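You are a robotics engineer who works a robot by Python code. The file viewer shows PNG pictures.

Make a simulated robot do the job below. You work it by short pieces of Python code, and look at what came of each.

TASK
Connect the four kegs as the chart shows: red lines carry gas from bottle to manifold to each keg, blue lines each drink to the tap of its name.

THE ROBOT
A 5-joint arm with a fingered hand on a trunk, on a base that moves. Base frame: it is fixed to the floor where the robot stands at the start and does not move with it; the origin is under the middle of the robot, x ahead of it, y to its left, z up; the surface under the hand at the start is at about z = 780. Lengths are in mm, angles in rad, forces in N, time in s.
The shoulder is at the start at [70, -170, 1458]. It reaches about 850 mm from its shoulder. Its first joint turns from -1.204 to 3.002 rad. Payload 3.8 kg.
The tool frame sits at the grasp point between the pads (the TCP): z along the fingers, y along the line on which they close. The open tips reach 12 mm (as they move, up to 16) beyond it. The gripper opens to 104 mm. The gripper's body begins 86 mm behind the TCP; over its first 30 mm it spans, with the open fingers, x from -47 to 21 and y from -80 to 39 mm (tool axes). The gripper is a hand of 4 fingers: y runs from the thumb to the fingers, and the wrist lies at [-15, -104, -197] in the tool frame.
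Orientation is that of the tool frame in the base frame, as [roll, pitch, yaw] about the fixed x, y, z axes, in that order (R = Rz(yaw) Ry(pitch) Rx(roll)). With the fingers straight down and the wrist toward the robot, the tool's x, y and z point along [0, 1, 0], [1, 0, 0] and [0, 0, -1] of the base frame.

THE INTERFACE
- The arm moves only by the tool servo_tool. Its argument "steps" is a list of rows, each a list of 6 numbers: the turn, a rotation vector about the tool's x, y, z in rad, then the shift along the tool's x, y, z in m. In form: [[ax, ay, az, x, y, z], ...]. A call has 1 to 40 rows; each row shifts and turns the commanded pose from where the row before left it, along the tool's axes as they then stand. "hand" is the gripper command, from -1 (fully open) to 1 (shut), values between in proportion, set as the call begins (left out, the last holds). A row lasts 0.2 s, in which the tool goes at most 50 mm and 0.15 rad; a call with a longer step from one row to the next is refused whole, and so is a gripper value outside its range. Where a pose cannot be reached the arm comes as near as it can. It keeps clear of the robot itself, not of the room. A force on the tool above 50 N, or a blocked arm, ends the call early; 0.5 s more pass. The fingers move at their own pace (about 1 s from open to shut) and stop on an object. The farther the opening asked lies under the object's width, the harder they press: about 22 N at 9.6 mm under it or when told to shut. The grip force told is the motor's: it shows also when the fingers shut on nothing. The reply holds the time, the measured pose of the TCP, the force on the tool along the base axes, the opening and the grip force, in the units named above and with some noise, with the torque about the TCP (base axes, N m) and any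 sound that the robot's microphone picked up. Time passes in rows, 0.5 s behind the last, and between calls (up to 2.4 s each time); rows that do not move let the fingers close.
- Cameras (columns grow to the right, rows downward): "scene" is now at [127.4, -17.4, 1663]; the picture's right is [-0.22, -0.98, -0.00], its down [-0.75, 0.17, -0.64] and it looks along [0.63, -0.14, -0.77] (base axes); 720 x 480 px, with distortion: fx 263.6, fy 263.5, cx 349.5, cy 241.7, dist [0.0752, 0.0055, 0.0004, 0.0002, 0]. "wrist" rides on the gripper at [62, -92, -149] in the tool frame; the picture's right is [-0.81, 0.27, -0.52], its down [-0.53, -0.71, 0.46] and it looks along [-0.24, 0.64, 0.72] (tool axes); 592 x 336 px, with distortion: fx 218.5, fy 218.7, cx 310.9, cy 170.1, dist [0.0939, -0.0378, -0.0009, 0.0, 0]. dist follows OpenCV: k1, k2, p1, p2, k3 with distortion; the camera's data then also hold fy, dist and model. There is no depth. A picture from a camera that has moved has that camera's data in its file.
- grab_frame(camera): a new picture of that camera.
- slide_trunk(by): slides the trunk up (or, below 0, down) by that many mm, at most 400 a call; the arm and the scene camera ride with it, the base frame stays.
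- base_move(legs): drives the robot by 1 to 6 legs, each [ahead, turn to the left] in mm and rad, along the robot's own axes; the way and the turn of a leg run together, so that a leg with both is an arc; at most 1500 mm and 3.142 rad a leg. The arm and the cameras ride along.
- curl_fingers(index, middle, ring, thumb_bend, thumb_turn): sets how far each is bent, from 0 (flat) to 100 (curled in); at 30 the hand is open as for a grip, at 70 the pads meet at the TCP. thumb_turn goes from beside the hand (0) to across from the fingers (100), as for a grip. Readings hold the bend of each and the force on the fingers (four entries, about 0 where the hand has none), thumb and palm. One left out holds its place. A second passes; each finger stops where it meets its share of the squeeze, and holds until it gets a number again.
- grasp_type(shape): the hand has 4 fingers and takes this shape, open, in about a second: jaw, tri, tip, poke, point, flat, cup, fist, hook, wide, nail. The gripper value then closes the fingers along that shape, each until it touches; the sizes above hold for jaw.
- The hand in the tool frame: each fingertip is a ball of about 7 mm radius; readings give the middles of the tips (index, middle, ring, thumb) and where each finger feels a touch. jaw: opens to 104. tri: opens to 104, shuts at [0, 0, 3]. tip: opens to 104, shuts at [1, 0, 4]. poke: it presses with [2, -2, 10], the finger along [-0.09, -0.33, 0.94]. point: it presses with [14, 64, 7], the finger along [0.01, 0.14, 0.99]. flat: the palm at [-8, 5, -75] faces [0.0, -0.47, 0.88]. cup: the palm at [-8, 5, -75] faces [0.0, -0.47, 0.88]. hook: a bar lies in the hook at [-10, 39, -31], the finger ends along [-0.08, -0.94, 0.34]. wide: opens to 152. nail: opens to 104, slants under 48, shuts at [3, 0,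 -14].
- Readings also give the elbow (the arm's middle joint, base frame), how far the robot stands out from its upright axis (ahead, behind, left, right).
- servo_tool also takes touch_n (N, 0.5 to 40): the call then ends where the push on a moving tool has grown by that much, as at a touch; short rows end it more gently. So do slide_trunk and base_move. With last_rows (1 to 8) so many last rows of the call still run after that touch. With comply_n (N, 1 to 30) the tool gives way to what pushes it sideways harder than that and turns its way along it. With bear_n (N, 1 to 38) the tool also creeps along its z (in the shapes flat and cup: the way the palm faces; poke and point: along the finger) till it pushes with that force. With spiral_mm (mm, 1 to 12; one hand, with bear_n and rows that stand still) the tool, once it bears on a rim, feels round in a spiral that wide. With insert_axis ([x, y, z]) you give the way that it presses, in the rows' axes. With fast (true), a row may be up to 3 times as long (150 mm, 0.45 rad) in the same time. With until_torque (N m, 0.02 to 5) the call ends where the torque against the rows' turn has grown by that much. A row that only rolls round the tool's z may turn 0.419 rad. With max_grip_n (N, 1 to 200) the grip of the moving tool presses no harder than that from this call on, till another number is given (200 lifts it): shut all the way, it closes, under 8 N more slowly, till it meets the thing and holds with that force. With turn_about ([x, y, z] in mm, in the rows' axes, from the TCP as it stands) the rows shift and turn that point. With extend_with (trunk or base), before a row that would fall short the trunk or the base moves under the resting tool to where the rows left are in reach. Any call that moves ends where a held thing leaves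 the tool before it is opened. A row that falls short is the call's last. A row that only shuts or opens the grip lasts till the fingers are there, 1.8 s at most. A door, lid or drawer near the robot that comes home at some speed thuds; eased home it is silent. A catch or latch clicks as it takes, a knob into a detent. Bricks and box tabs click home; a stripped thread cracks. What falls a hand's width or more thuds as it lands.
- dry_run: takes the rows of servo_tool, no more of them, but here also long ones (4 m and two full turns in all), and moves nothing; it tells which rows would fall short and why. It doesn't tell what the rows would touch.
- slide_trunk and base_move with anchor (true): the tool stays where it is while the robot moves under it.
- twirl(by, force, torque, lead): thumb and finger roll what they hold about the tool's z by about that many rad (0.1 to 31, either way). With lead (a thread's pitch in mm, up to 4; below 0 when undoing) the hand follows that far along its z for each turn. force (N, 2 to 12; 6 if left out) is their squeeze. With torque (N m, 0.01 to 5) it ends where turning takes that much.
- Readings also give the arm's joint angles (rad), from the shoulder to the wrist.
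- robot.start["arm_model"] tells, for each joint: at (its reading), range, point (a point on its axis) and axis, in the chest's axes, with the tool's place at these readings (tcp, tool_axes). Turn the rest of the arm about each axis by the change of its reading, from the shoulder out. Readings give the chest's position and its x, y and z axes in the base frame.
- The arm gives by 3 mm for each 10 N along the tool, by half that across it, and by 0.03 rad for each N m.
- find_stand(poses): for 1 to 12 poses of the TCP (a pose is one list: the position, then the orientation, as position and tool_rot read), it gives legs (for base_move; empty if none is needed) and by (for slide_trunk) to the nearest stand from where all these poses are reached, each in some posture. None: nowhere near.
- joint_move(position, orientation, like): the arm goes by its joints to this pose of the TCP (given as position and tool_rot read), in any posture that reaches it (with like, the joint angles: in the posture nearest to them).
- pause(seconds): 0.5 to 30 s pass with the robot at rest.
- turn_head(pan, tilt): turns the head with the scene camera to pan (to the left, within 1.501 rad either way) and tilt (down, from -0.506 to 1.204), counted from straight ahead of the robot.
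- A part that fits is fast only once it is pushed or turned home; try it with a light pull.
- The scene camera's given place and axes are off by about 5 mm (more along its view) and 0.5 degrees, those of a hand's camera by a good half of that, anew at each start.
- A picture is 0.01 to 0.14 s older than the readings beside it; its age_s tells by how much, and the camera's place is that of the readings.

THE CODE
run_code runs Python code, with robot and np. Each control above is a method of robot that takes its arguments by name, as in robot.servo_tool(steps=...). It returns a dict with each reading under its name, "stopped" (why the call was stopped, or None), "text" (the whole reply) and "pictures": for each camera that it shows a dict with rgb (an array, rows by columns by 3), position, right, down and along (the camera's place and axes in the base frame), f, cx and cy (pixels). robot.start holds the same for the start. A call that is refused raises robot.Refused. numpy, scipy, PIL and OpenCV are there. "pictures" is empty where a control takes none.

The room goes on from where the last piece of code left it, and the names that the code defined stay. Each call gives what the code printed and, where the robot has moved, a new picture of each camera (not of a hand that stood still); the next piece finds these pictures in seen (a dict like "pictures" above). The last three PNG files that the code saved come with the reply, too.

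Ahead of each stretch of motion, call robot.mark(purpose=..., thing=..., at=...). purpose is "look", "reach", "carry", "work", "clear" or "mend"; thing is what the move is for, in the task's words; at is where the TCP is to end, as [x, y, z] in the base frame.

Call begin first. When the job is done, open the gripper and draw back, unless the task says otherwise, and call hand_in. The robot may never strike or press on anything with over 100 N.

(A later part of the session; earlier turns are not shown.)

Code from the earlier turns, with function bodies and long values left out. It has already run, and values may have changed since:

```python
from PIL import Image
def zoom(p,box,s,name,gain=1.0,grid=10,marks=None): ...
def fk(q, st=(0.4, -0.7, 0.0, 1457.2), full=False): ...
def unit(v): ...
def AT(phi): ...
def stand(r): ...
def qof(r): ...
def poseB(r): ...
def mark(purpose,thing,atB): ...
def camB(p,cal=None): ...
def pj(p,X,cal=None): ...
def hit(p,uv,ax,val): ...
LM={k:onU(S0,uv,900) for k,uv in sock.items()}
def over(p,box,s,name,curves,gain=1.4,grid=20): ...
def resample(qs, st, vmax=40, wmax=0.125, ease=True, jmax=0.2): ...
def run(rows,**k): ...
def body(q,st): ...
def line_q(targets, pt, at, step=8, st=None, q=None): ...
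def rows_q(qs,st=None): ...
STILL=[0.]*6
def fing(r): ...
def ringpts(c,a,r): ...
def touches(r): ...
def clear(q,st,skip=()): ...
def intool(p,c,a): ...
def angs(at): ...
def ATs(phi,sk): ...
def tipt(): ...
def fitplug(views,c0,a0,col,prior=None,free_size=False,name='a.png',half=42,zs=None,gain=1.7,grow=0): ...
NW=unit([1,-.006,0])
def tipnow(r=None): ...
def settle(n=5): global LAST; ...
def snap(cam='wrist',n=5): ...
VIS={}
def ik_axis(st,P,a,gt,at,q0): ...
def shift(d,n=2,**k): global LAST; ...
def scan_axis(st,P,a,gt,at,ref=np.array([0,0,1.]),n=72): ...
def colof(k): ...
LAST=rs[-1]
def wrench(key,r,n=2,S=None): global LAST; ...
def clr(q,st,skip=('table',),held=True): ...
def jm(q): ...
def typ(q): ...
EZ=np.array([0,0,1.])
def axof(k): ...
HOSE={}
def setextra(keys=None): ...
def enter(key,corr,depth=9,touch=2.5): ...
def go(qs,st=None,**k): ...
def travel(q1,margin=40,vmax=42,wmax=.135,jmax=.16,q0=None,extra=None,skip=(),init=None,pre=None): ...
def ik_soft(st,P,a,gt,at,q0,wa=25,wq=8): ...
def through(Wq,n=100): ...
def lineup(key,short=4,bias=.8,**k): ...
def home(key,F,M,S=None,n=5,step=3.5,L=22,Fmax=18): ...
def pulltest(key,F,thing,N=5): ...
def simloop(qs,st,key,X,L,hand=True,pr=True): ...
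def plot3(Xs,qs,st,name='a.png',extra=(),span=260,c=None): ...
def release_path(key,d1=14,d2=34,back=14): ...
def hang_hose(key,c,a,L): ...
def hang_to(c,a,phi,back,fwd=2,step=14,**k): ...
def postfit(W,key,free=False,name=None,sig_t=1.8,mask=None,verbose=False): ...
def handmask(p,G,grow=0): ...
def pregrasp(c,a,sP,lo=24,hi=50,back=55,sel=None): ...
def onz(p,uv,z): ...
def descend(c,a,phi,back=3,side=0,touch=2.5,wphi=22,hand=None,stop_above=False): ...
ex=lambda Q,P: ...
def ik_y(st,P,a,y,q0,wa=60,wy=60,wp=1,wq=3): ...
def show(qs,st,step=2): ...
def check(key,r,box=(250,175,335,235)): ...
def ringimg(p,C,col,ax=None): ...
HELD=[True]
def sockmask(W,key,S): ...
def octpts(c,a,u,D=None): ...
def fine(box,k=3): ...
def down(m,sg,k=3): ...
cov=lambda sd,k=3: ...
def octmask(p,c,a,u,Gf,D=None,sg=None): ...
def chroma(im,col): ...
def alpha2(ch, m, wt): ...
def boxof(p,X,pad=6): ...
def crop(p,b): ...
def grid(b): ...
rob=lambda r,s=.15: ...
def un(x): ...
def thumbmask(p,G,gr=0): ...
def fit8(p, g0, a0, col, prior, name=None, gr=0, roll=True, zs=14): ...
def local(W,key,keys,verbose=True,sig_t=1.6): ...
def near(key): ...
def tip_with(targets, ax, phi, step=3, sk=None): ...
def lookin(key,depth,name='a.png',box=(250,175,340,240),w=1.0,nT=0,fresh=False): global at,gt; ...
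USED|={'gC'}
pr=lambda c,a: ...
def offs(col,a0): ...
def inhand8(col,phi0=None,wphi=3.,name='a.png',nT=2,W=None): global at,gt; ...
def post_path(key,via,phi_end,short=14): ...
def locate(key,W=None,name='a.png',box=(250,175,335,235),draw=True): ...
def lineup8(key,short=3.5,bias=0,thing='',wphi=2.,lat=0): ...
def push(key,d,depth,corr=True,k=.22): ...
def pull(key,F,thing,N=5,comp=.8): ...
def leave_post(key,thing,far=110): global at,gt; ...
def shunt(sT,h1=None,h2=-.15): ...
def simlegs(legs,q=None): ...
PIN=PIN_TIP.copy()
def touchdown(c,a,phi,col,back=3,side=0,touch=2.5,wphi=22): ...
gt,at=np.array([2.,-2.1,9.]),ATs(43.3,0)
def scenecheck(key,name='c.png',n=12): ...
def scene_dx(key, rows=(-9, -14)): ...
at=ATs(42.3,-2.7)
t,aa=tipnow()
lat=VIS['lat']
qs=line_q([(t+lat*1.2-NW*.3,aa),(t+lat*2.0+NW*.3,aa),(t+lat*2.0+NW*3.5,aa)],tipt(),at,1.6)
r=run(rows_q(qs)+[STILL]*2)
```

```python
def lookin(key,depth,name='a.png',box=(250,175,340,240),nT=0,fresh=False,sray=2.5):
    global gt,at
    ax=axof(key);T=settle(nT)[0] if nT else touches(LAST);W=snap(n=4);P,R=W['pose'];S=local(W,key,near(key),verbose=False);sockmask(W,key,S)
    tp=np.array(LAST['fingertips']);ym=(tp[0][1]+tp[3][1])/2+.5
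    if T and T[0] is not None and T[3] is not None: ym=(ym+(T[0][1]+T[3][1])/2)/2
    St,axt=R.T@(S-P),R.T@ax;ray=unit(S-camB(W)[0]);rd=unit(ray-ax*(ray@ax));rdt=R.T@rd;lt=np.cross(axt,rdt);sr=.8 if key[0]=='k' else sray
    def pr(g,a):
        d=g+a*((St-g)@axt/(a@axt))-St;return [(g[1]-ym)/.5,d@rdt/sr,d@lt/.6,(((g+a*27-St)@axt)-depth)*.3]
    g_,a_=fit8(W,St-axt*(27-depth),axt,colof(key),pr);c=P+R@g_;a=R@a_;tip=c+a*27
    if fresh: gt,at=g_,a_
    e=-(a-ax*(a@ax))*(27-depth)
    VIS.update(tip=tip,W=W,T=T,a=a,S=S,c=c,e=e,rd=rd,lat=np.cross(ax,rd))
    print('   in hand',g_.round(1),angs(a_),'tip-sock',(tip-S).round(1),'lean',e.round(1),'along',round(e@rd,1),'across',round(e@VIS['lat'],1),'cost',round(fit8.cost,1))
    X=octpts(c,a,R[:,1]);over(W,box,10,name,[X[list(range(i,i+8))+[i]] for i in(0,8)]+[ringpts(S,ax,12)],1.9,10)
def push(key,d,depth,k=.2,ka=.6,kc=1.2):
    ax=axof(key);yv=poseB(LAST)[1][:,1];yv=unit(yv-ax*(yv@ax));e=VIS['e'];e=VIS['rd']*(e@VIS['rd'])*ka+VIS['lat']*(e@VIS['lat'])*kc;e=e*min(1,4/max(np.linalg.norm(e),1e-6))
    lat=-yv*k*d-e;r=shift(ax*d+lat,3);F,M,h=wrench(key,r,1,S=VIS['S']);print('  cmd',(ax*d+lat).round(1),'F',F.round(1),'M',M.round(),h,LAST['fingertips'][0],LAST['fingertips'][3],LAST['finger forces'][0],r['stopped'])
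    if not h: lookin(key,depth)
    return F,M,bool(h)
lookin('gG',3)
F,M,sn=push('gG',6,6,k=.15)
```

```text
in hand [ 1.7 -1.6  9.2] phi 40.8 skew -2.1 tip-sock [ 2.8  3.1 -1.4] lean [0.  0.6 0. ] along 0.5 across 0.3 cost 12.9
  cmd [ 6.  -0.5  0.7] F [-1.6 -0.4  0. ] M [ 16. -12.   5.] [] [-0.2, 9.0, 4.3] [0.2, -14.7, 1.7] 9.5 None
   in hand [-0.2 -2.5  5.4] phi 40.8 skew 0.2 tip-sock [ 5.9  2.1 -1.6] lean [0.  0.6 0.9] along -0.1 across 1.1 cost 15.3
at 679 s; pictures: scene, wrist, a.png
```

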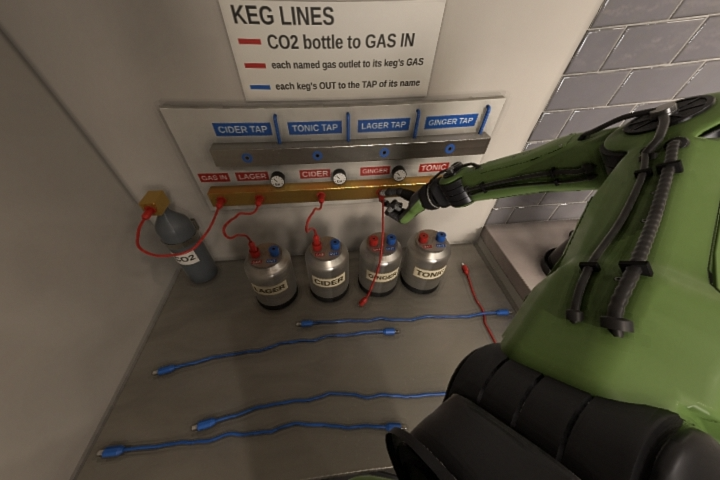

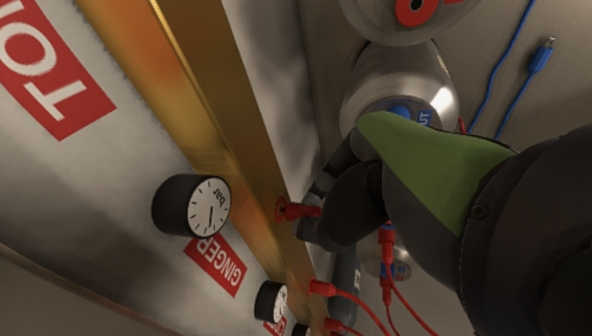

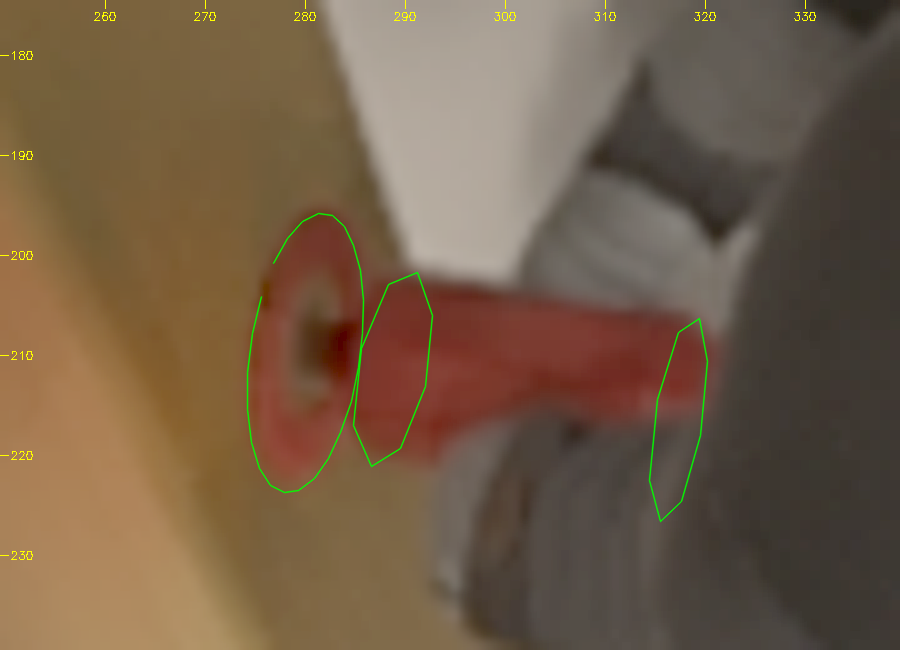

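```python
VIS['e']*=.5
F,M,sn=push('gG',8,8,k=.15)
if not sn: F,M,sn=push('gG',5,9,k=.15,ka=.3,kc=.6)
if not sn: print('no snap yet')
else: W=snap(n=3);over(W,(250,175,335,235),10,'a.png',[],1.9,10)
```

```text
cmd [ 8.  -0.3  0.6] F [-10.8  -1.   -1. ] M [-23.  13.  36.] [] [-0.2, 9.0, 4.3] [0.5, -12.9, 2.1] 22.0 None
   in hand [-1.6 -1.2  6.3] phi 39.8 skew -2.2 tip-sock [8.4 0.4 0.3] lean [ 0.   0.7 -0. ] along 0.6 across 0.4 cost 1.8
  cmd [ 5.  -0.3  0.6] F [-11.4  -1.4  -1.4] M [-17. -26.  33.] ['heard: snap'] [-0.2, 9.0, 4.3] [0.5, -12.9, 2.1] 21.9 None
at 683 s; pictures: scene, wrist, a.png
```

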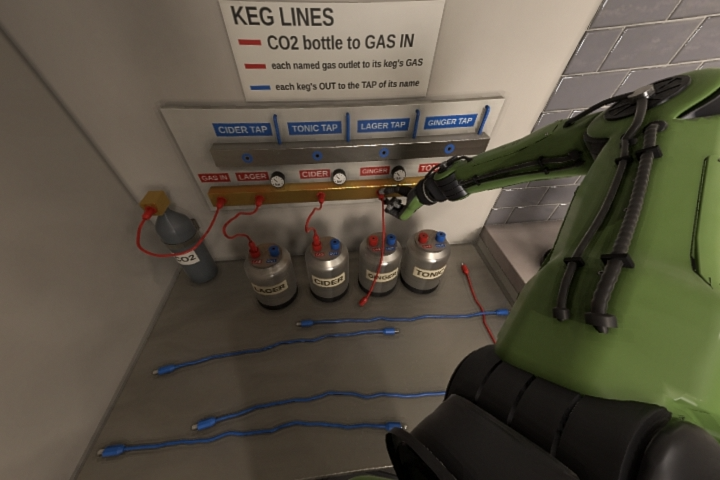

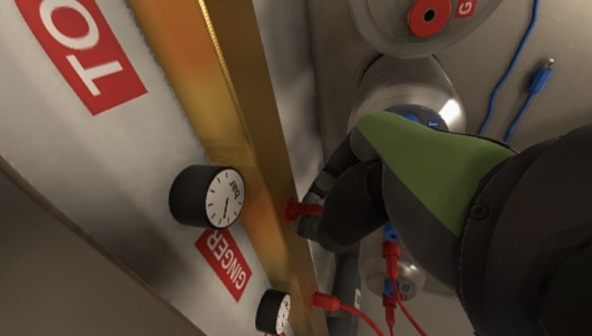

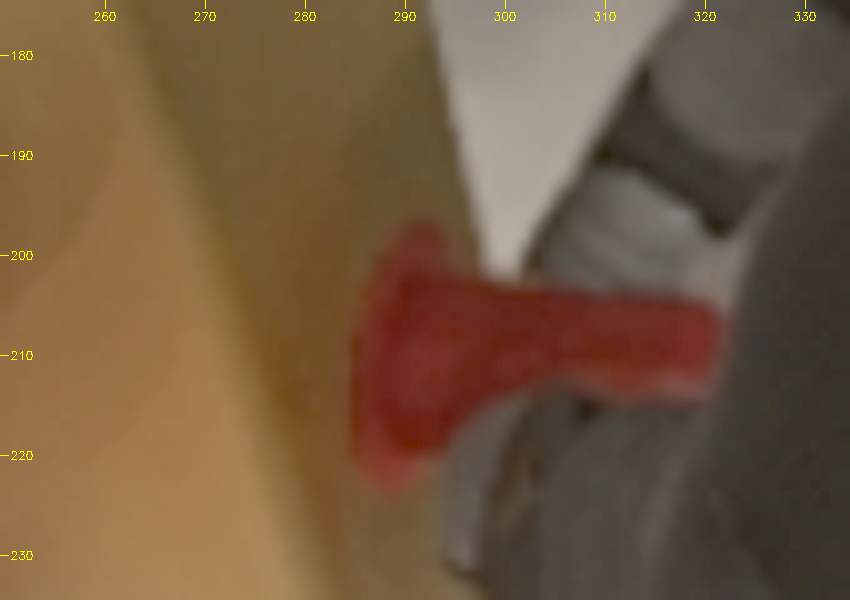

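```python
ok=pull('gG',F,'the plug in the GINGER gas outlet',comp=.68);print(ok)
S0=snap('scene',10)
c0=hit(S0,np.array([365,302.]),2,805);print(c0)
for a0 in (unit([-.3,.4,-.85]),unit([-.5,.6,-.6])):
    c,a=fitplug([S0],c0,a0,'r',lambda c,a:[(c[2]+27*a[2]-782)*1.],half=32,name='b.png');print(c.round(1),a.round(2),fitplug.cost)
Image.fromarray(zoom(S0,(340,185,410,320),7,None,1.5,10)).save('c.png')
```

```text
pull [ 7.3  3.5 -0.5] moved [-4.5 -0.2  1.1] [] 18.6
True
[ 730.338 -278.307  805.   ]
[ 739.5 -275.6  799.2] [-0.45  0.63 -0.64] 1.1741999183474217
[ 739.4 -275.6  799.4] [-0.44  0.62 -0.64] 1.1530877944196414
at 684 s; pictures: scene, wrist, a.png, b.png, c.png
```

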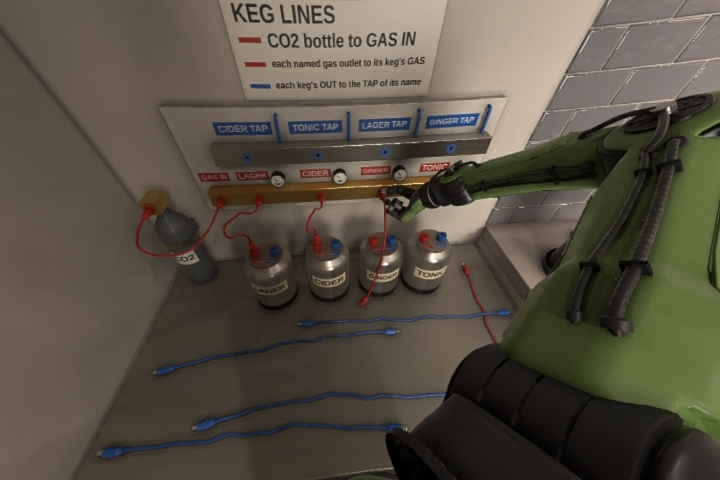

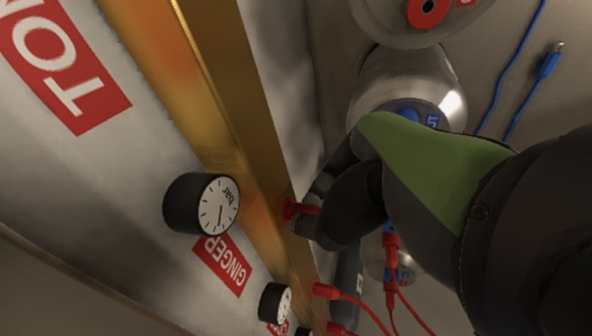

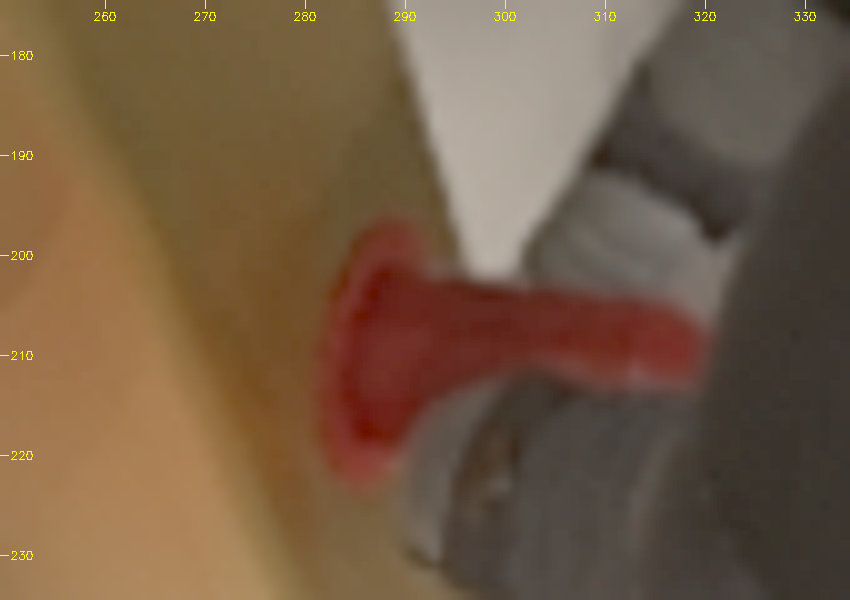

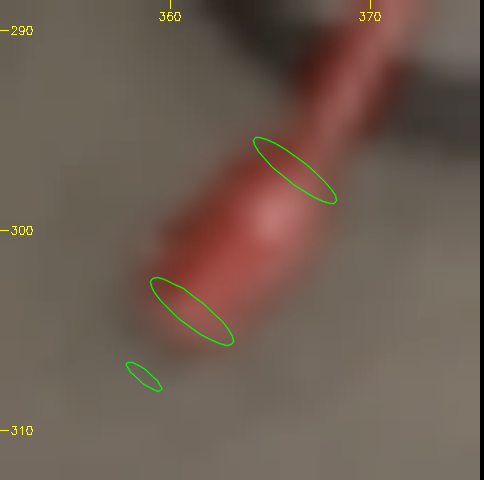

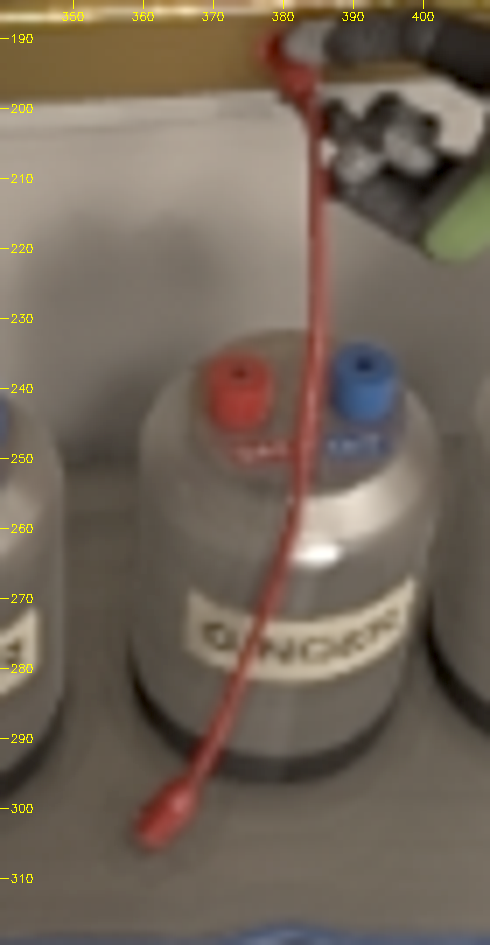

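```python
USED|={'gG'};st=stand(LAST);setextra(['R5','R2','R1'])
for s in (st,(st[0],st[1],st[2],1380),(st[0],st[1],st[2]+.2,1350),(st[0],st[1],st[2]-.2,1350)):
    print(np.round(s,2))
    for ph in (15,22,30):
        for q in scan_axis(s,c,a,PIN+AT(ph)*2,AT(ph),ref=EZ,n=96): print('  pick',ph,q.round(2),round(jm(q),2),clr(q,s,()),clr(q,s),fk(q,s)[1][:,1].round(2),fk(q,s)[1][:,2].round(2))
```

```text
[ 170.06 -195.74    0.5  1309.8 ]
  pick 15 [-0.11  0.39  1.78 -0.98 -0.08] 0.72 (3, 'kegG', 20) (3, 'kegG', 20) [ 0.81  0.58 -0.  ] [ 0.24 -0.35 -0.91]
  pick 22 [ 0.12  0.34  1.62 -1.41 -0.01] 0.58 (-9, 'kegG', 20) (-9, 'kegG', 20) [ 0.89  0.34 -0.28] [-0.12 -0.42 -0.9 ]
  pick 30 [ 0.37  0.31  1.3  -1.66  0.14] 0.32 (-22, 'kegG', 15) (-22, 'kegG', 15) [ 0.84  0.05 -0.53] [-0.48 -0.36 -0.8 ]
[ 170.06 -195.74    0.5  1380.  ]
  pick 15 [-0.15  0.35  1.51 -0.56 -0.13] 0.73 (5, 'kegG', 20) (5, 'kegG', 20) [0.75 0.65 0.11] [ 0.35 -0.26 -0.9 ]
  pick 22 [ 0.06  0.31  1.44 -1.05 -0.04] 0.69 (-6, 'kegG', 20) (-6, 'kegG', 20) [ 0.88  0.43 -0.19] [-0.02 -0.37 -0.93]
  pick 30 [ 0.32  0.29  1.14 -1.36  0.11] 0.63 (-19, 'kegG', 15) (-19, 'kegG', 15) [ 0.87  0.14 -0.47] [-0.4  -0.35 -0.85]
[ 170.06 -195.74    0.7  1350.  ]
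  pick 15 [-0.29  0.57  0.9   0.98 -0.01] 0.55 (-12, 'table', 23) (17, 'kegG', 20) [0.09 0.74 0.66] [ 0.75  0.39 -0.54]
  pick 22 [-0.4   0.64  1.14  0.66  0.16] 0.74 (10, 'kegG', 20) (10, 'kegG', 20) [0.24 0.77 0.59] [ 0.63  0.34 -0.7 ]
  pick 22 [-0.44  0.69  1.64 -0.38  0.41] 0.69 (2, 'kegG', 20) (2, 'kegG', 20) [0.69 0.69 0.19] [ 0.36 -0.1  -0.93]
  pick 22 [ 0.37  0.43  1.01 -1.64  0.25] 0.35 (-40, 'kegC', 10) (-40, 'kegC', 10) [ 0.77 -0.09 -0.63] [-0.59 -0.49 -0.65]
[ 170.06 -195.74    0.3  1350.  ]
  pick 15 [ 0.02  0.14  1.55 -0.77 -0.44] 0.52 (4, 'kegG', 20) (4, 'kegG', 20) [0.79 0.61 0.05] [ 0.29 -0.31 -0.9 ]
  pick 22 [ 0.12  0.13  1.5  -1.01 -0.33] 0.52 (-4, 'kegG', 20) (-4, 'kegG', 20) [ 0.85  0.51 -0.09] [ 0.09 -0.31 -0.95]
  pick 30 [ 0.26  0.13  1.37 -1.23 -0.18] 0.52 (-13, 'kegG', 20) (-13, 'kegG', 20) [ 0.89  0.36 -0.26] [-0.16 -0.29 -0.94]
at 684 s; pictures: none, as the robot has not moved
```

```python
HOSE['R3']=hang_hose('gG',c,a,342);setextra();print(HOSE['R3'].round()[::3])
gt,at=PIN+AT(40)*2,AT(40)
pre=release_path('gG')
a_=AT(16);n_=np.array([-a_[2],0,a_[0]]);am=unit([-.42,.55,-.72])
qG,e=ik_axis(st,c+[-4,0,3],am,PIN+a_*2,a_,[-.11,.39,1.78,-.98,-.08]);p,R=fk(qG,st);print(qG.round(2),e,R.round(2),clr(qG,st))
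qpre=ik_soft(st,c+[-4,0,3]-R@n_*55-R[:,1]*12,am,PIN+a_*2,a_,qG,wa=80,wq=3);print(qpre.round(2),fk(qpre,st)[0].round(),clear(qpre,st),fk(qpre,st)[1].round(2))
qs=travel(qpre,margin=40,pre=pre,vmax=40)
```

```text
[[ 910. -338. 1083.]
 [ 861. -337. 1078.]
 [ 803. -335. 1034.]
 [ 767. -331.  971.]
 [ 755. -323.  900.]
 [ 755. -301.  831.]]
[-0.25  0.44  1.8  -0.65 -0.14] 5.002969967648176e-13 [[-0.57  0.68  0.47]
 [ 0.65  0.72 -0.25]
 [-0.51  0.16 -0.85]] (14, 'kegG', 20)
[-0.44  0.52  1.96 -0.43 -0.1 ] [ 693. -262.  842.] (30, 'table', 27) [[-0.61  0.52  0.59]
 [ 0.6   0.8  -0.09]
 [-0.52  0.3  -0.8 ]]
29 rows [[899, -339, 1084], [885, -372, 1087], [834, -396, 1076], [754, -390, 1038], [696, -348, 981], [694, -296, 923], [706, -274, 876], [695, -263, 844]] [(-12, 'gasbar'), (2, 'gasbar'), (38, 'kegT'), (40, 'kegG'), (41, 'x3'), (40, 'x3'), (42, 'x3'), (31, 'table')] 2
at 684 s; pictures: none, as the robot has not moved
```

```python
def leave_wall(qs,st,thing1,thing2,at2,hand=.3,n=5):
    rows=rows_q(qs);d=robot.dry_run(steps=rows[:40])['text'];assert d.startswith('every row'),d
    mark('clear','let go of '+thing1,fk(qs[n],st)[0]);r=run([STILL]*2+rows[:n],hand=hand);HELD[0]=False
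    if r['stopped']: return r
    mark('reach',thing2,at2);return run(rows[n:])
r=leave_wall(qs,st,'the plug in the GINGER gas outlet','free plug of the red GINGER gas line',c)
W=snap();S=snap('scene',8)
for vs,nm in (([W],None),([W,S0],'a.png')):
    cc,aa=fitplug(vs,c,a,'r',None,half=32,name=nm,grow=-3);g_,a_=intool(W,cc,aa)
    print(len(vs),cc.round(1),aa.round(3),g_.round(1),angs(a_),round(fitplug.cost,1),(cc+aa*27).round(1))
```

```text
t=687.8 stop=None P=[ 876.7 -379.3 1085.3] F=[ 0.   0.5 -0.7] T=[-0.02  0.02  0.  ] w=38.6 gf=0.1 q=[-0.517  1.562  1.431  0.56  -1.56 ] st=[ 167.311 -197.096    0.504 1310.6  ]
    ["joints allow a turn about the tool's z of: [0.0, 0.0]"]
t=690.9 stop=None P=[ 681.1 -319.4  949.4] F=[-0.5  0.5  0.2] T=[ 0.02 -0.01  0.01] w=38.6 gf=0.1 q=[-0.627  1.028  1.569  0.953 -0.613] st=[ 168.255 -197.379    0.504 1309.6  ]
    ["out of reach, approached as far as the arm can: row 14 (row 14: the arm can't take that pose from this posture; short by 17.0 mm and 0.14 rad)", "joints allow a turn about the tool's z of: [0.175, 0.0]"]
1 [ 733.8 -275.8  805.6] [-0.053  0.479 -0.876] [133.1 -15.9  84.5] phi 20.9 skew 16.3 3.7 [ 732.4 -262.8  781.9]
2 [ 734.9 -274.2  805. ] [-0.095  0.442 -0.892] [133.6 -15.3  86.3] phi 17.4 skew 15.9 5.0 [ 732.3 -262.3  780.9]
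at 691 s; pictures: scene, wrist, a.png
```

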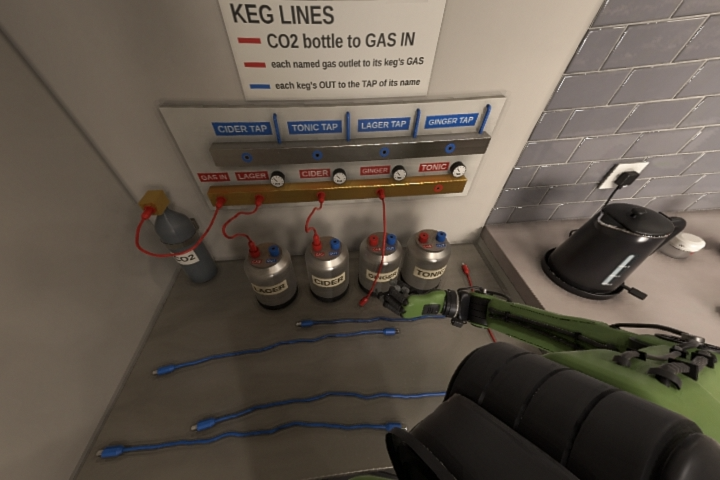

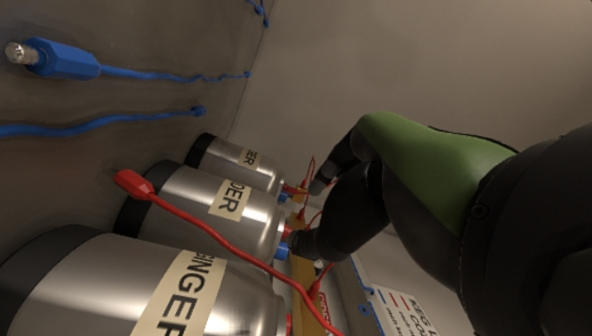

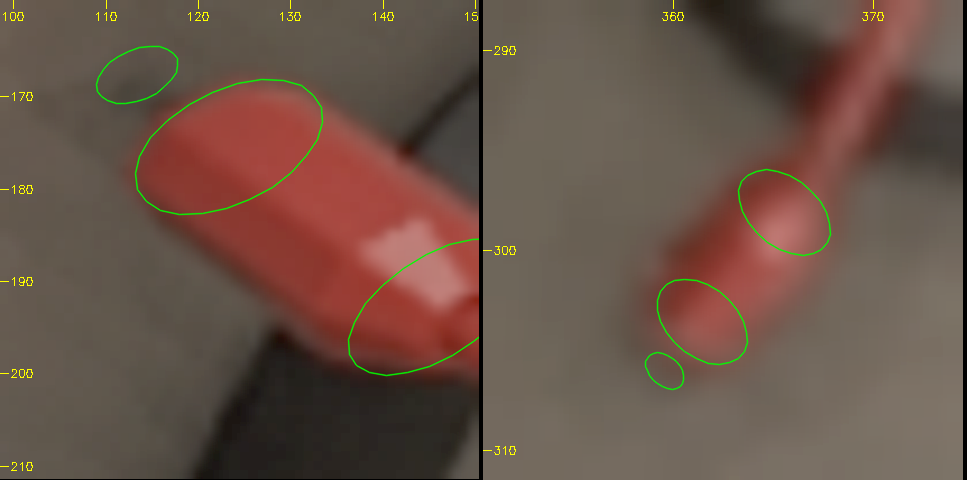

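```python
print(qs[16:21].round(2))
c,a=np.array([734.5,-275,805.2]),unit([-.08,.45,-.89]);HOSE['R3']=hang_hose('gG',c,a,342);setextra(['R5','R2','R1']);st=stand(LAST)
for ph in (18,22,26,30):
    for q in scan_axis(st,c,a,PIN+AT(ph)*2,AT(ph),ref=EZ,n=96): print('  pick',ph,q.round(2),round(jm(q),2),clr(q,st,()),clr(q,st),fk(q,st)[1][:,1].round(2),fk(q,st)[1][:,2].round(2))
```

```text
[[-0.63  1.16  1.45  1.17 -0.76]
 [-0.63  1.09  1.51  1.07 -0.68]
 [-0.62  1.03  1.56  0.95 -0.62]
 [-0.61  0.97  1.62  0.81 -0.56]
 [-0.6   0.91  1.67  0.67 -0.5 ]]
  pick 18 [-0.32  0.44  1.39  0.48 -0.52] 0.81 (-25, 'table', 23) (42, 'kegG', 20) [0.13 0.89 0.44] [ 0.92  0.07 -0.4 ]
  pick 22 [-0.34  0.46  1.47  0.35 -0.45] 0.79 (-9, 'table', 23) (38, 'kegG', 20) [0.18 0.88 0.43] [ 0.88  0.05 -0.48]
  pick 26 [-0.35  0.48  1.54  0.21 -0.37] 0.78 (7, 'table', 23) (34, 'kegG', 20) [0.25 0.87 0.42] [ 0.83  0.02 -0.56]
  pick 30 [-0.36  0.49  1.61  0.06 -0.28] 0.77 (24, 'table', 22) (30, 'kegG', 20) [0.34 0.85 0.4 ] [ 0.77 -0.01 -0.64]
at 691 s; pictures: none, as the robot has not moved
```

```python
a_=AT(30);n_=np.array([-a_[2],0,a_[0]])
qG,e=ik_axis(st,c,a,PIN+a_*2.5,a_,[-.36,.49,1.61,.06,-.28])
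q1,e1=ik_axis(st,c,a,PIN+a_*2.5+n_*22,a_,qG);q2=ik_soft(st,c+[0,0,8],a,PIN+a_*2.5+n_*55,a_,q1,wa=60,wq=8);print(q1.round(2),q2.round(2),e1)
setextra();q0=qof(LAST)
qs=resample(through([q0,(q0+q2)/2+[-.02,0,.03,0,0],q2,q1]),st,vmax=30,wmax=.11,jmax=.13)
for q in qs: print(q.round(2),fk(q,st)[0].round(),clear(q,st),clr(q,st,()))
r=go(qs,hand=.36)
Wprev=W;W=snap();S=snap('scene',8)
for vs,nm in (([W],None),([W,S],None),([W,Wprev],None),([W,S0],'a.png')):
    cc,aa=fitplug(vs,c,a,'r',None,half=32,name=nm,grow=-3);g_,a2=intool(W,cc,aa)
    print(len(vs),cc.round(1),aa.round(3),g_.round(1),angs(a2),round(fitplug.cost,1))
```

```text
[-0.41  0.49  1.65  0.1  -0.3 ] [-0.51  0.51  1.73  0.17 -0.33] 1.9181238726264231e-13
[-0.63  1.03  1.57  0.95 -0.61] [ 683. -319.  950.] (38, 'x3', 26) (65, 'x3', 22)
[-0.62  0.99  1.59  0.9  -0.59] [ 682. -315.  941.] (38, 'x3', 26) (64, 'x3', 22)
[-0.62  0.93  1.62  0.8  -0.56] [ 682. -308.  926.] (37, 'x3', 26) (64, 'x3', 22)
[-0.61  0.86  1.65  0.7  -0.52] [ 682. -301.  911.] (36, 'x3', 26) (63, 'table', 23)
[-0.59  0.8   1.67  0.61 -0.49] [ 682. -296.  897.] (36, 'x3', 26) (54, 'table', 23)
[-0.58  0.74  1.69  0.52 -0.45] [ 682. -291.  881.] (37, 'x3', 26) (47, 'table', 23)
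[-0.57  0.68  1.7   0.43 -0.42] [ 679. -287.  865.] (40, 'table', 23) (40, 'table', 23)
[-0.56  0.61  1.71  0.35 -0.39] [ 676. -281.  850.] (35, 'table', 23) (35, 'table', 23)
[-0.54  0.55  1.72  0.26 -0.36] [ 674. -274.  836.] (23, 'table', 27) (31, 'table', 23)
[-0.49  0.5   1.72  0.15 -0.32] [ 684. -267.  825.] (11, 'table', 27) (31, 'table', 23)
[-0.44  0.49  1.68  0.11 -0.31] [ 703. -270.  817.] (4, 'table', 27) (27, 'table', 23)
[-0.41  0.49  1.65  0.1  -0.3 ] [ 711. -271.  814.] (1, 'table', 27) (22, 'x3', 20)
t=693.4 stop=None P=[ 711.6 -271.8  813.2] F=[1.1 0.  0. ] T=[ 0.02  0.02 -0.02] w=30.9 gf=0.2 q=[-0.414  0.489  1.649  0.103 -0.305] st=[ 168.018 -197.106    0.504 1309.5  ]
    ["joints allow a turn about the tool's z of: [0.0, 0.0]"]
1 [ 735.1 -275.   805.2] [ 0.048  0.537 -0.842] [-9.1  2.4 22.7] phi 35.4 skew 7.8 1.7
2 [ 739.  -273.9  804.5] [ 0.06   0.533 -0.844] [-10.3   4.3  26.2] phi 36.1 skew 7.7 13.4
2 [ 734.1 -275.2  805.2] [-0.015  0.509 -0.861] [-8.7  1.9 21.9] phi 32.5 skew 4.9 7.4
2 [ 736.  -274.4  804.5] [-0.145  0.501 -0.853] [-8.9  2.9 23.9] phi 25.4 skew 2.5 3.1
at 693 s; pictures: scene, wrist, a.png
```

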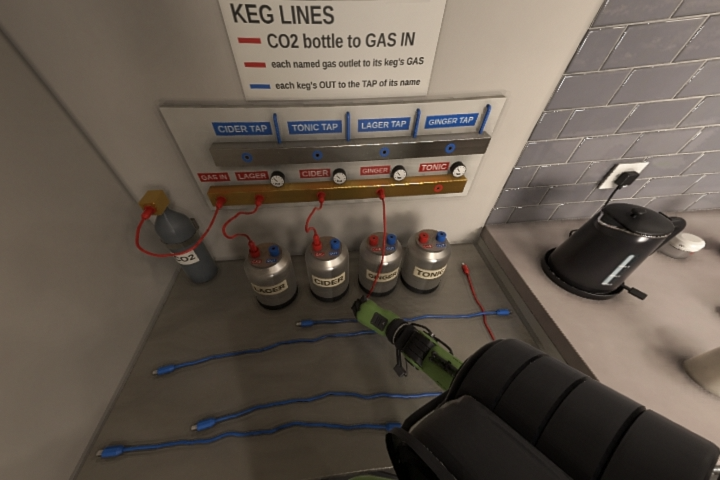

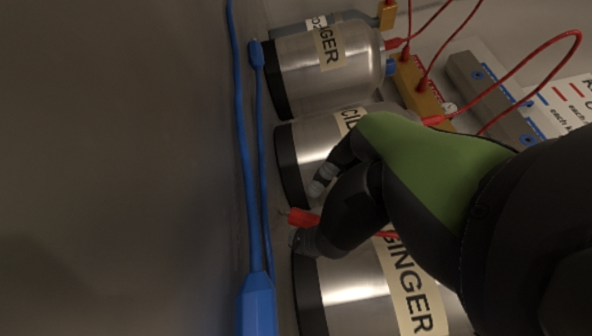

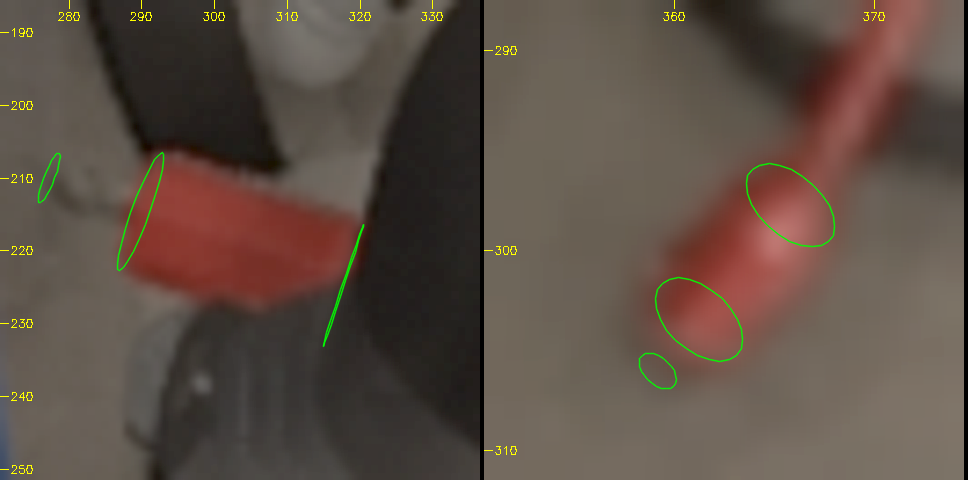

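```python
c=np.array([735.,-274.8,805.]);a=unit([-.07,.48,-.87])
P,R=W['pose'];Pm,Rm=poseB(LAST);cm=Pm+Rm@(R.T@(c-P));am=Rm@(R.T@a);a_=AT(31)
qG,e=ik_axis(st,c,a,PIN+a_*2.5,a_,qof(LAST));B_,r_=body(qG,st);print(qG.round(2),clr(qG,st,()),B_[22:24].round(),r_[22:24],(np.linalg.norm(B_[22:24]-LM['B3R'],axis=1)-r_[22:24]-9).round())
r=hang_to(cm,am,31,0,fwd=2.5,step=10)
r=run([STILL]*3,hand=.70);fing(r);T=settle(2)[0];print(T,LAST['fingertips'],LAST['finger forces'],LAST['grip_width'])
g_,a_=offs('r',AT(31))
```

```text
[-0.36  0.49  1.6   0.09 -0.24] (4, 'x3', 20) [[ 698. -305.  814.]
 [ 553. -320.  827.]] [11. 22.] [55. 62.]
t=694.5 stop=None P=[ 733.2 -274.4  810.4] F=[-0.3  0.3  0.3] T=[-0.01 -0.02 -0.02] w=30.9 gf=0.1 q=[-0.354  0.492  1.602  0.075 -0.241] st=[ 168.217 -197.081    0.504 1309.5  ]
    ["joints allow a turn about the tool's z of: [0.0, 0.0]"]
t=696.3 stop=None P=[ 733.1 -274.6  810.4] F=[0.7 0.4 0.3] T=[ 0.   -0.01  0.03] w=17.6 gf=3.9 q=[-0.354  0.492  1.602  0.077 -0.241] st=[ 168.031 -197.206    0.504 1309.5  ]
    ['mean force: [0.2, 0.17, 0.04]', 'touch: [[0.5, 7.8, 4.1], -, -, [0.3, -7.9, 2.8]]', "joints allow a turn about the tool's z of: [0.0, 0.0]"]
   tips [[0.9, 13.0, 2.6], [-8.8, -2.0, -56.9], [-25.0, -5.5, -64.2], [0.0, -13.8, 2.1]] forces [2.4, 0.0, 0.0, 0.0, 2.1, 0.1] bend [65.0, 99.0, 100.0, 63.0, 100.0]
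[array([0.65, 7.7 , 3.9 ]), None, None, array([-0.5, -7.9,  2.7])] [[0.3, 13.4, 4.4], [-8.0, -3.6, -55.0], [-24.4, -5.4, -62.1], [-0.1, -15.3, 2.6]] [1.2, 0.0, 0.0, 0.1, 1.1, 0.0] 14.7
[ 2.1 -1.5  4.2] phi 34.2 skew 5.2 offset -0.3 fwd 1.9 12.7
[1.4 0.5 7.6] phi 32.1 skew 3.5 offset 3.1 fwd 3.2 10.1
[ 1.8 -0.5  5.9] phi 32.8 skew 4.1 offset 1.3 fwd 2.6 10.9
at 697 s; pictures: scene, wrist, a.png
```

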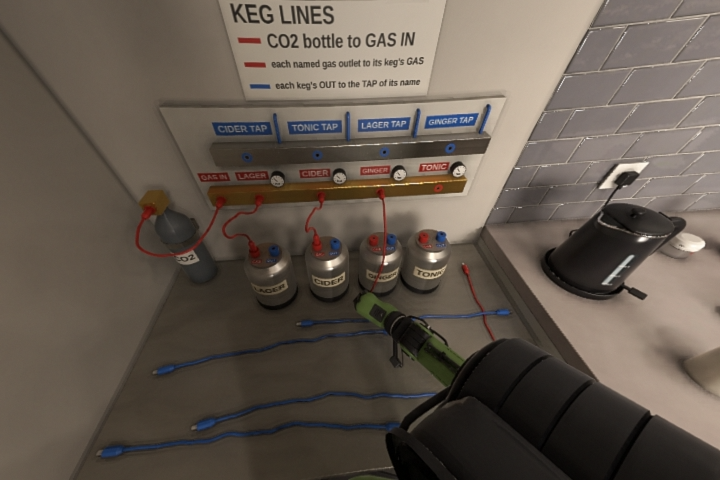

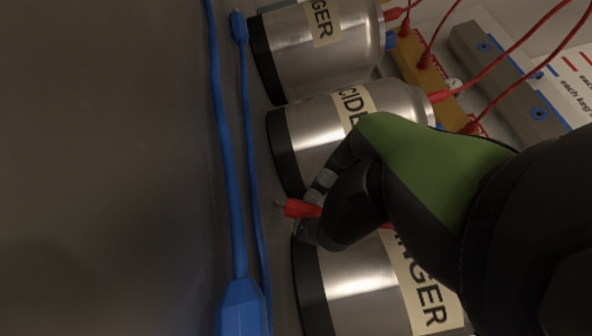

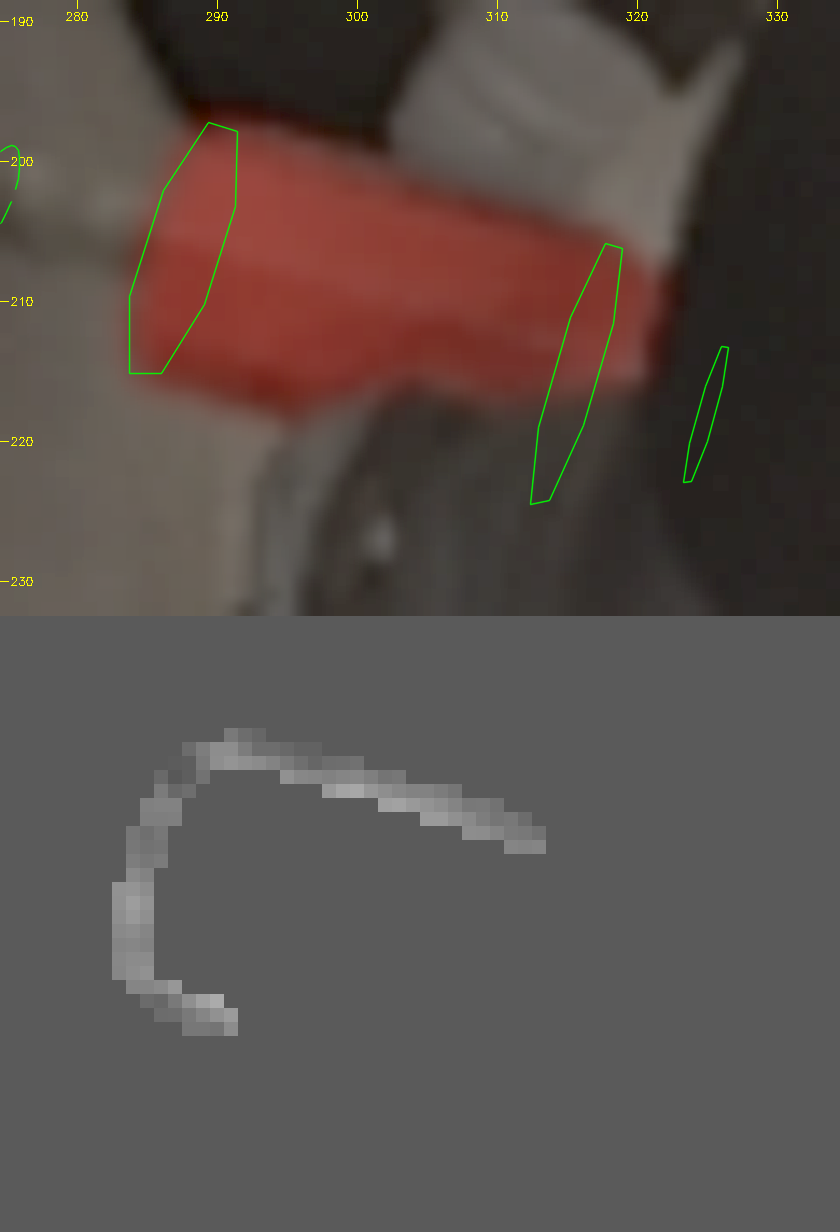

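```python
r=run([STILL]*4,hand=1);fing(r);HELD[0]=True
gt,at=g_.copy(),a_.copy();inhand8('r',32)
setextra(['R5','R2','R1']);a_=ATs(np.degrees(np.arctan2(at[2],at[0]))+6,0)
for z in (1310,1360,1400,1440,1480):
    s=(st[0],st[1],st[2],z);out=[]
    for d in (14,-13):
        q,e=ik_axis(s,LM['kGg']+EZ*(d+27),-EZ,gt,a_,[-.1,.6,1.8,-.8,-.4]);out.append((q.round(2),round(e,1),clr(q,s),fk(q,s)[1][:,1].round(2)))
    print(z,out)
```

```text
t=699.0 stop=None P=[ 733.4 -274.4  810.6] F=[ 0.9 -0.4 -0.1] T=[0.03 0.01 0.  ] w=13.6 gf=22.0 q=[-0.354  0.492  1.602  0.077 -0.239] st=[ 168.031 -197.206    0.504 1309.5  ]
    ['mean force: [0.12, -0.06, 0.55]', 'touch: [[0.8, 7.3, 3.5], -, -, [1.2, -7.8, 2.1]]', "joints allow a turn about the tool's z of: [0.0, 0.0]"]
   tips [[1.4, 12.2, 3.0], [-8.2, -1.9, -57.8], [-24.6, -4.4, -64.5], [0.2, -12.9, 1.6]] forces [19.1, 0.0, 0.0, 0.0, 18.6, 0.1] bend [67.0, 100.0, 100.0, 65.0, 100.0]
   in hand [ 2.3 -0.   5.8] phi 33.4 skew 1.6 offset 1.0 ym -0.1 cost 9.3 tip px [273.6 202.6] 19.2 [1.4, 12.2, 3.0] [0.2, -12.9, 1.6]
1310 [(array([ 0.14,  0.63,  2.1 , -1.38, -0.37]), np.float64(0.0), (56, 'kegG', 18), array([0.72, 0.69, 0.  ])), (array([ 0.08,  0.63,  2.06, -1.27, -0.36]), np.float64(0.0), (34, 'kegG', 18), array([0.69, 0.72, 0.  ]))]
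1360 [(array([ 0.03,  0.63,  2.03, -1.17, -0.37]), np.float64(0.0), (56, 'kegG', 18), array([ 0.67,  0.74, -0.  ])), (array([-0.01,  0.62,  1.97, -1.05, -0.38]), np.float64(0.0), (34, 'kegG', 18), array([ 0.64,  0.77, -0.  ]))]
1400 [(array([-0.03,  0.61,  1.94, -1.  , -0.39]), np.float64(0.0), (56, 'kegG', 18), array([0.62, 0.78, 0.  ])), (array([-0.06,  0.59,  1.88, -0.89, -0.41]), np.float64(0.0), (33, 'kegG', 18), array([0.59, 0.81, 0.  ]))]
1440 [(array([-0.07,  0.58,  1.84, -0.84, -0.43]), np.float64(0.0), (56, 'kegG', 18), array([0.58, 0.82, 0.  ])), (array([-0.08,  0.55,  1.76, -0.73, -0.46]), np.float64(0.0), (33, 'kegG', 18), array([0.55, 0.83, 0.  ]))]
1480 [(array([-0.09,  0.53,  1.72, -0.68, -0.48]), np.float64(0.0), (56, 'kegG', 18), array([0.54, 0.84, 0.  ])), (array([-0.08,  0.5 ,  1.63, -0.58, -0.52]), np.float64(0.0), (33, 'kegG', 18), array([0.52, 0.85, 0.  ]))]
at 700 s; pictures: scene, wrist, a.png
```

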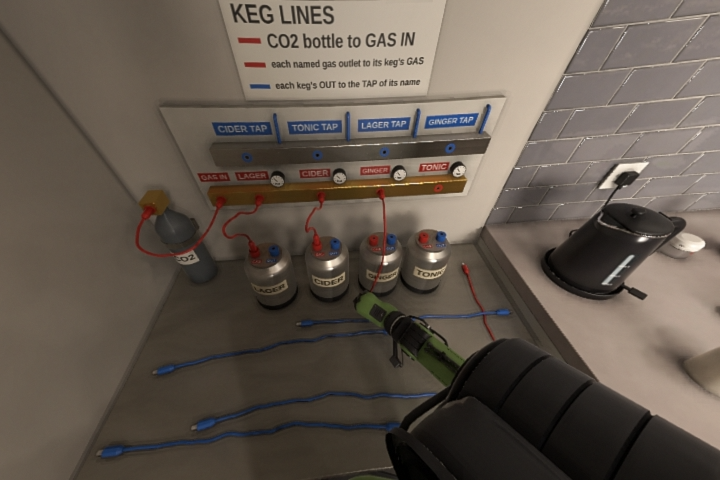

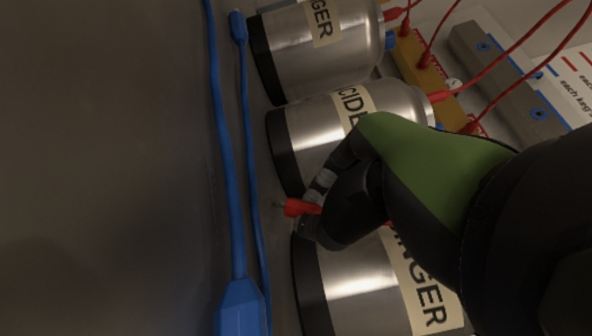

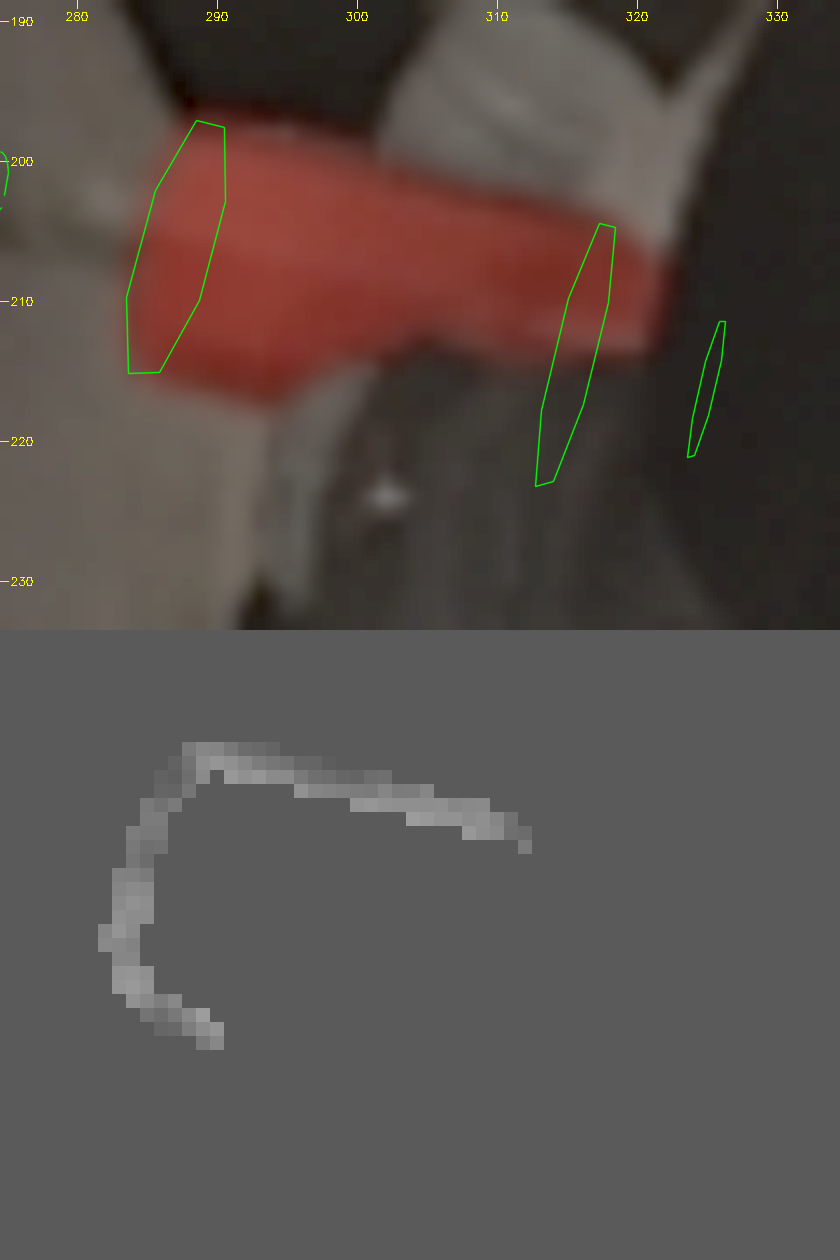

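```python
st=stand(LAST)
qs=post_path('kGg',(((726,-274,830),.15),((705,-278,880),.6),((702,-282,950),.9),((735,-286,1018),1),((782,-294,1046),1),((818,-307,1043),1)),38)
P,R=poseB(LAST);X0=hang_hose('gG',P+R@gt,R@at,342)[2:-1]
Xs=simloop(qs[::4].tolist()+[qs[-1]],st,'gG',X0,342);print(qs[::3].round(2))
assert min(clr(q,st)[0] for q in qs)>25
mark('carry','red GINGER gas line plug to the GINGER keg GAS post',LM['kGg']+EZ*45)
r=go(qs);fing(r);at=ATs(38,1);inhand8('r',38,5,name='b.png');locate('kGg')
```

```text
IK (702, -282, 950) 4.419563510321034
18 [(28, 'kegG'), (43, 'kegG'), (61, 'kegG'), (69, 'kegG'), (84, 'kegG'), (88, 'kegG'), (92, 'kegG'), (73, 'kegG'), (55, 'kegG')] [-0.53  1.64  1.97 -0.21  0.38] 0.0
[ 738. -282.  823.] M [-4.  4.  5.] hand 16 20 mid [ 759. -332.  983.] top 1083
[ 706. -284.  886.] M [ 2. 13. -4.] hand 18 20 mid [ 725. -328. 1045.] top 1084
[ 708. -282.  980.] M [ 2. 25. -4.] hand 18 20 mid [ 727. -324. 1129.] top 1132
[ 761. -289. 1057.] M [ 47. 213. -82.] hand 2 21 mid [ 724. -371. 1109.] top 1111
[ 826. -309. 1053.] M [-20. 117.  24.] hand 1 17 mid [ 723. -347. 1090.] top 1099
[ 825. -309. 1050.] M [-17.  96.  21.] hand 1 17 mid [ 723. -348. 1087.] top 1097
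[[-0.35  0.49  1.6   0.08 -0.24]
 [-0.48  0.63  1.87 -0.11 -0.31]
 [-0.53  0.8   2.15 -0.45 -0.33]
 [-0.52  1.1   2.33 -0.73 -0.09]
 [-0.51  1.53  2.31 -0.72  0.35]
 [-0.52  1.66  2.03 -0.35  0.44]]
t=703.8 stop=None P=[ 820.3 -309.8 1035.3] F=[-0.5 -0.5 -0.4] T=[ 0.01 -0.04  0.  ] w=11.5 gf=21.9 q=[-0.527  1.635  1.963 -0.202  0.37 ] st=[ 168.267 -197.478    0.504 1309.5  ]
    ['touch: [[0.8, 8.7, 3.8], -, -, [0.7, -7.8, 2.4]]', "joints allow a turn about the tool's z of: [0.175, 0.0]"]
   tips [[0.8, 12.2, 3.8], [-8.3, -1.7, -58.9], [-24.6, -4.4, -64.5], [-0.2, -11.6, 1.8]] forces [19.5, 0.1, 0.0, 0.1, 19.5, 0.1] bend [66.0, 100.0, 100.0, 65.0, 100.0]
   in hand [1.3 0.6 7.1] phi 41.0 skew 2.3 offset 2.2 ym 0.5 cost 6.1 tip px [275.2 205.1] 19.5 [0.8, 12.2, 3.8] [-0.2, -11.6, 1.8]
post [ 1.046 -0.061 -0.041 -0.002 -0.    -0.001  0.096 -0.022] 1.4
   tip-sock [ 2.6 -0.8 11.8] along 1.9 across 2.0 axis [ 0.053  0.014 -0.999] ray [ 0.78  0.43 -0.44] local [ 1.1 -0.3 -0.1]
at 706 s; pictures: scene, wrist, b.png, a.png
```

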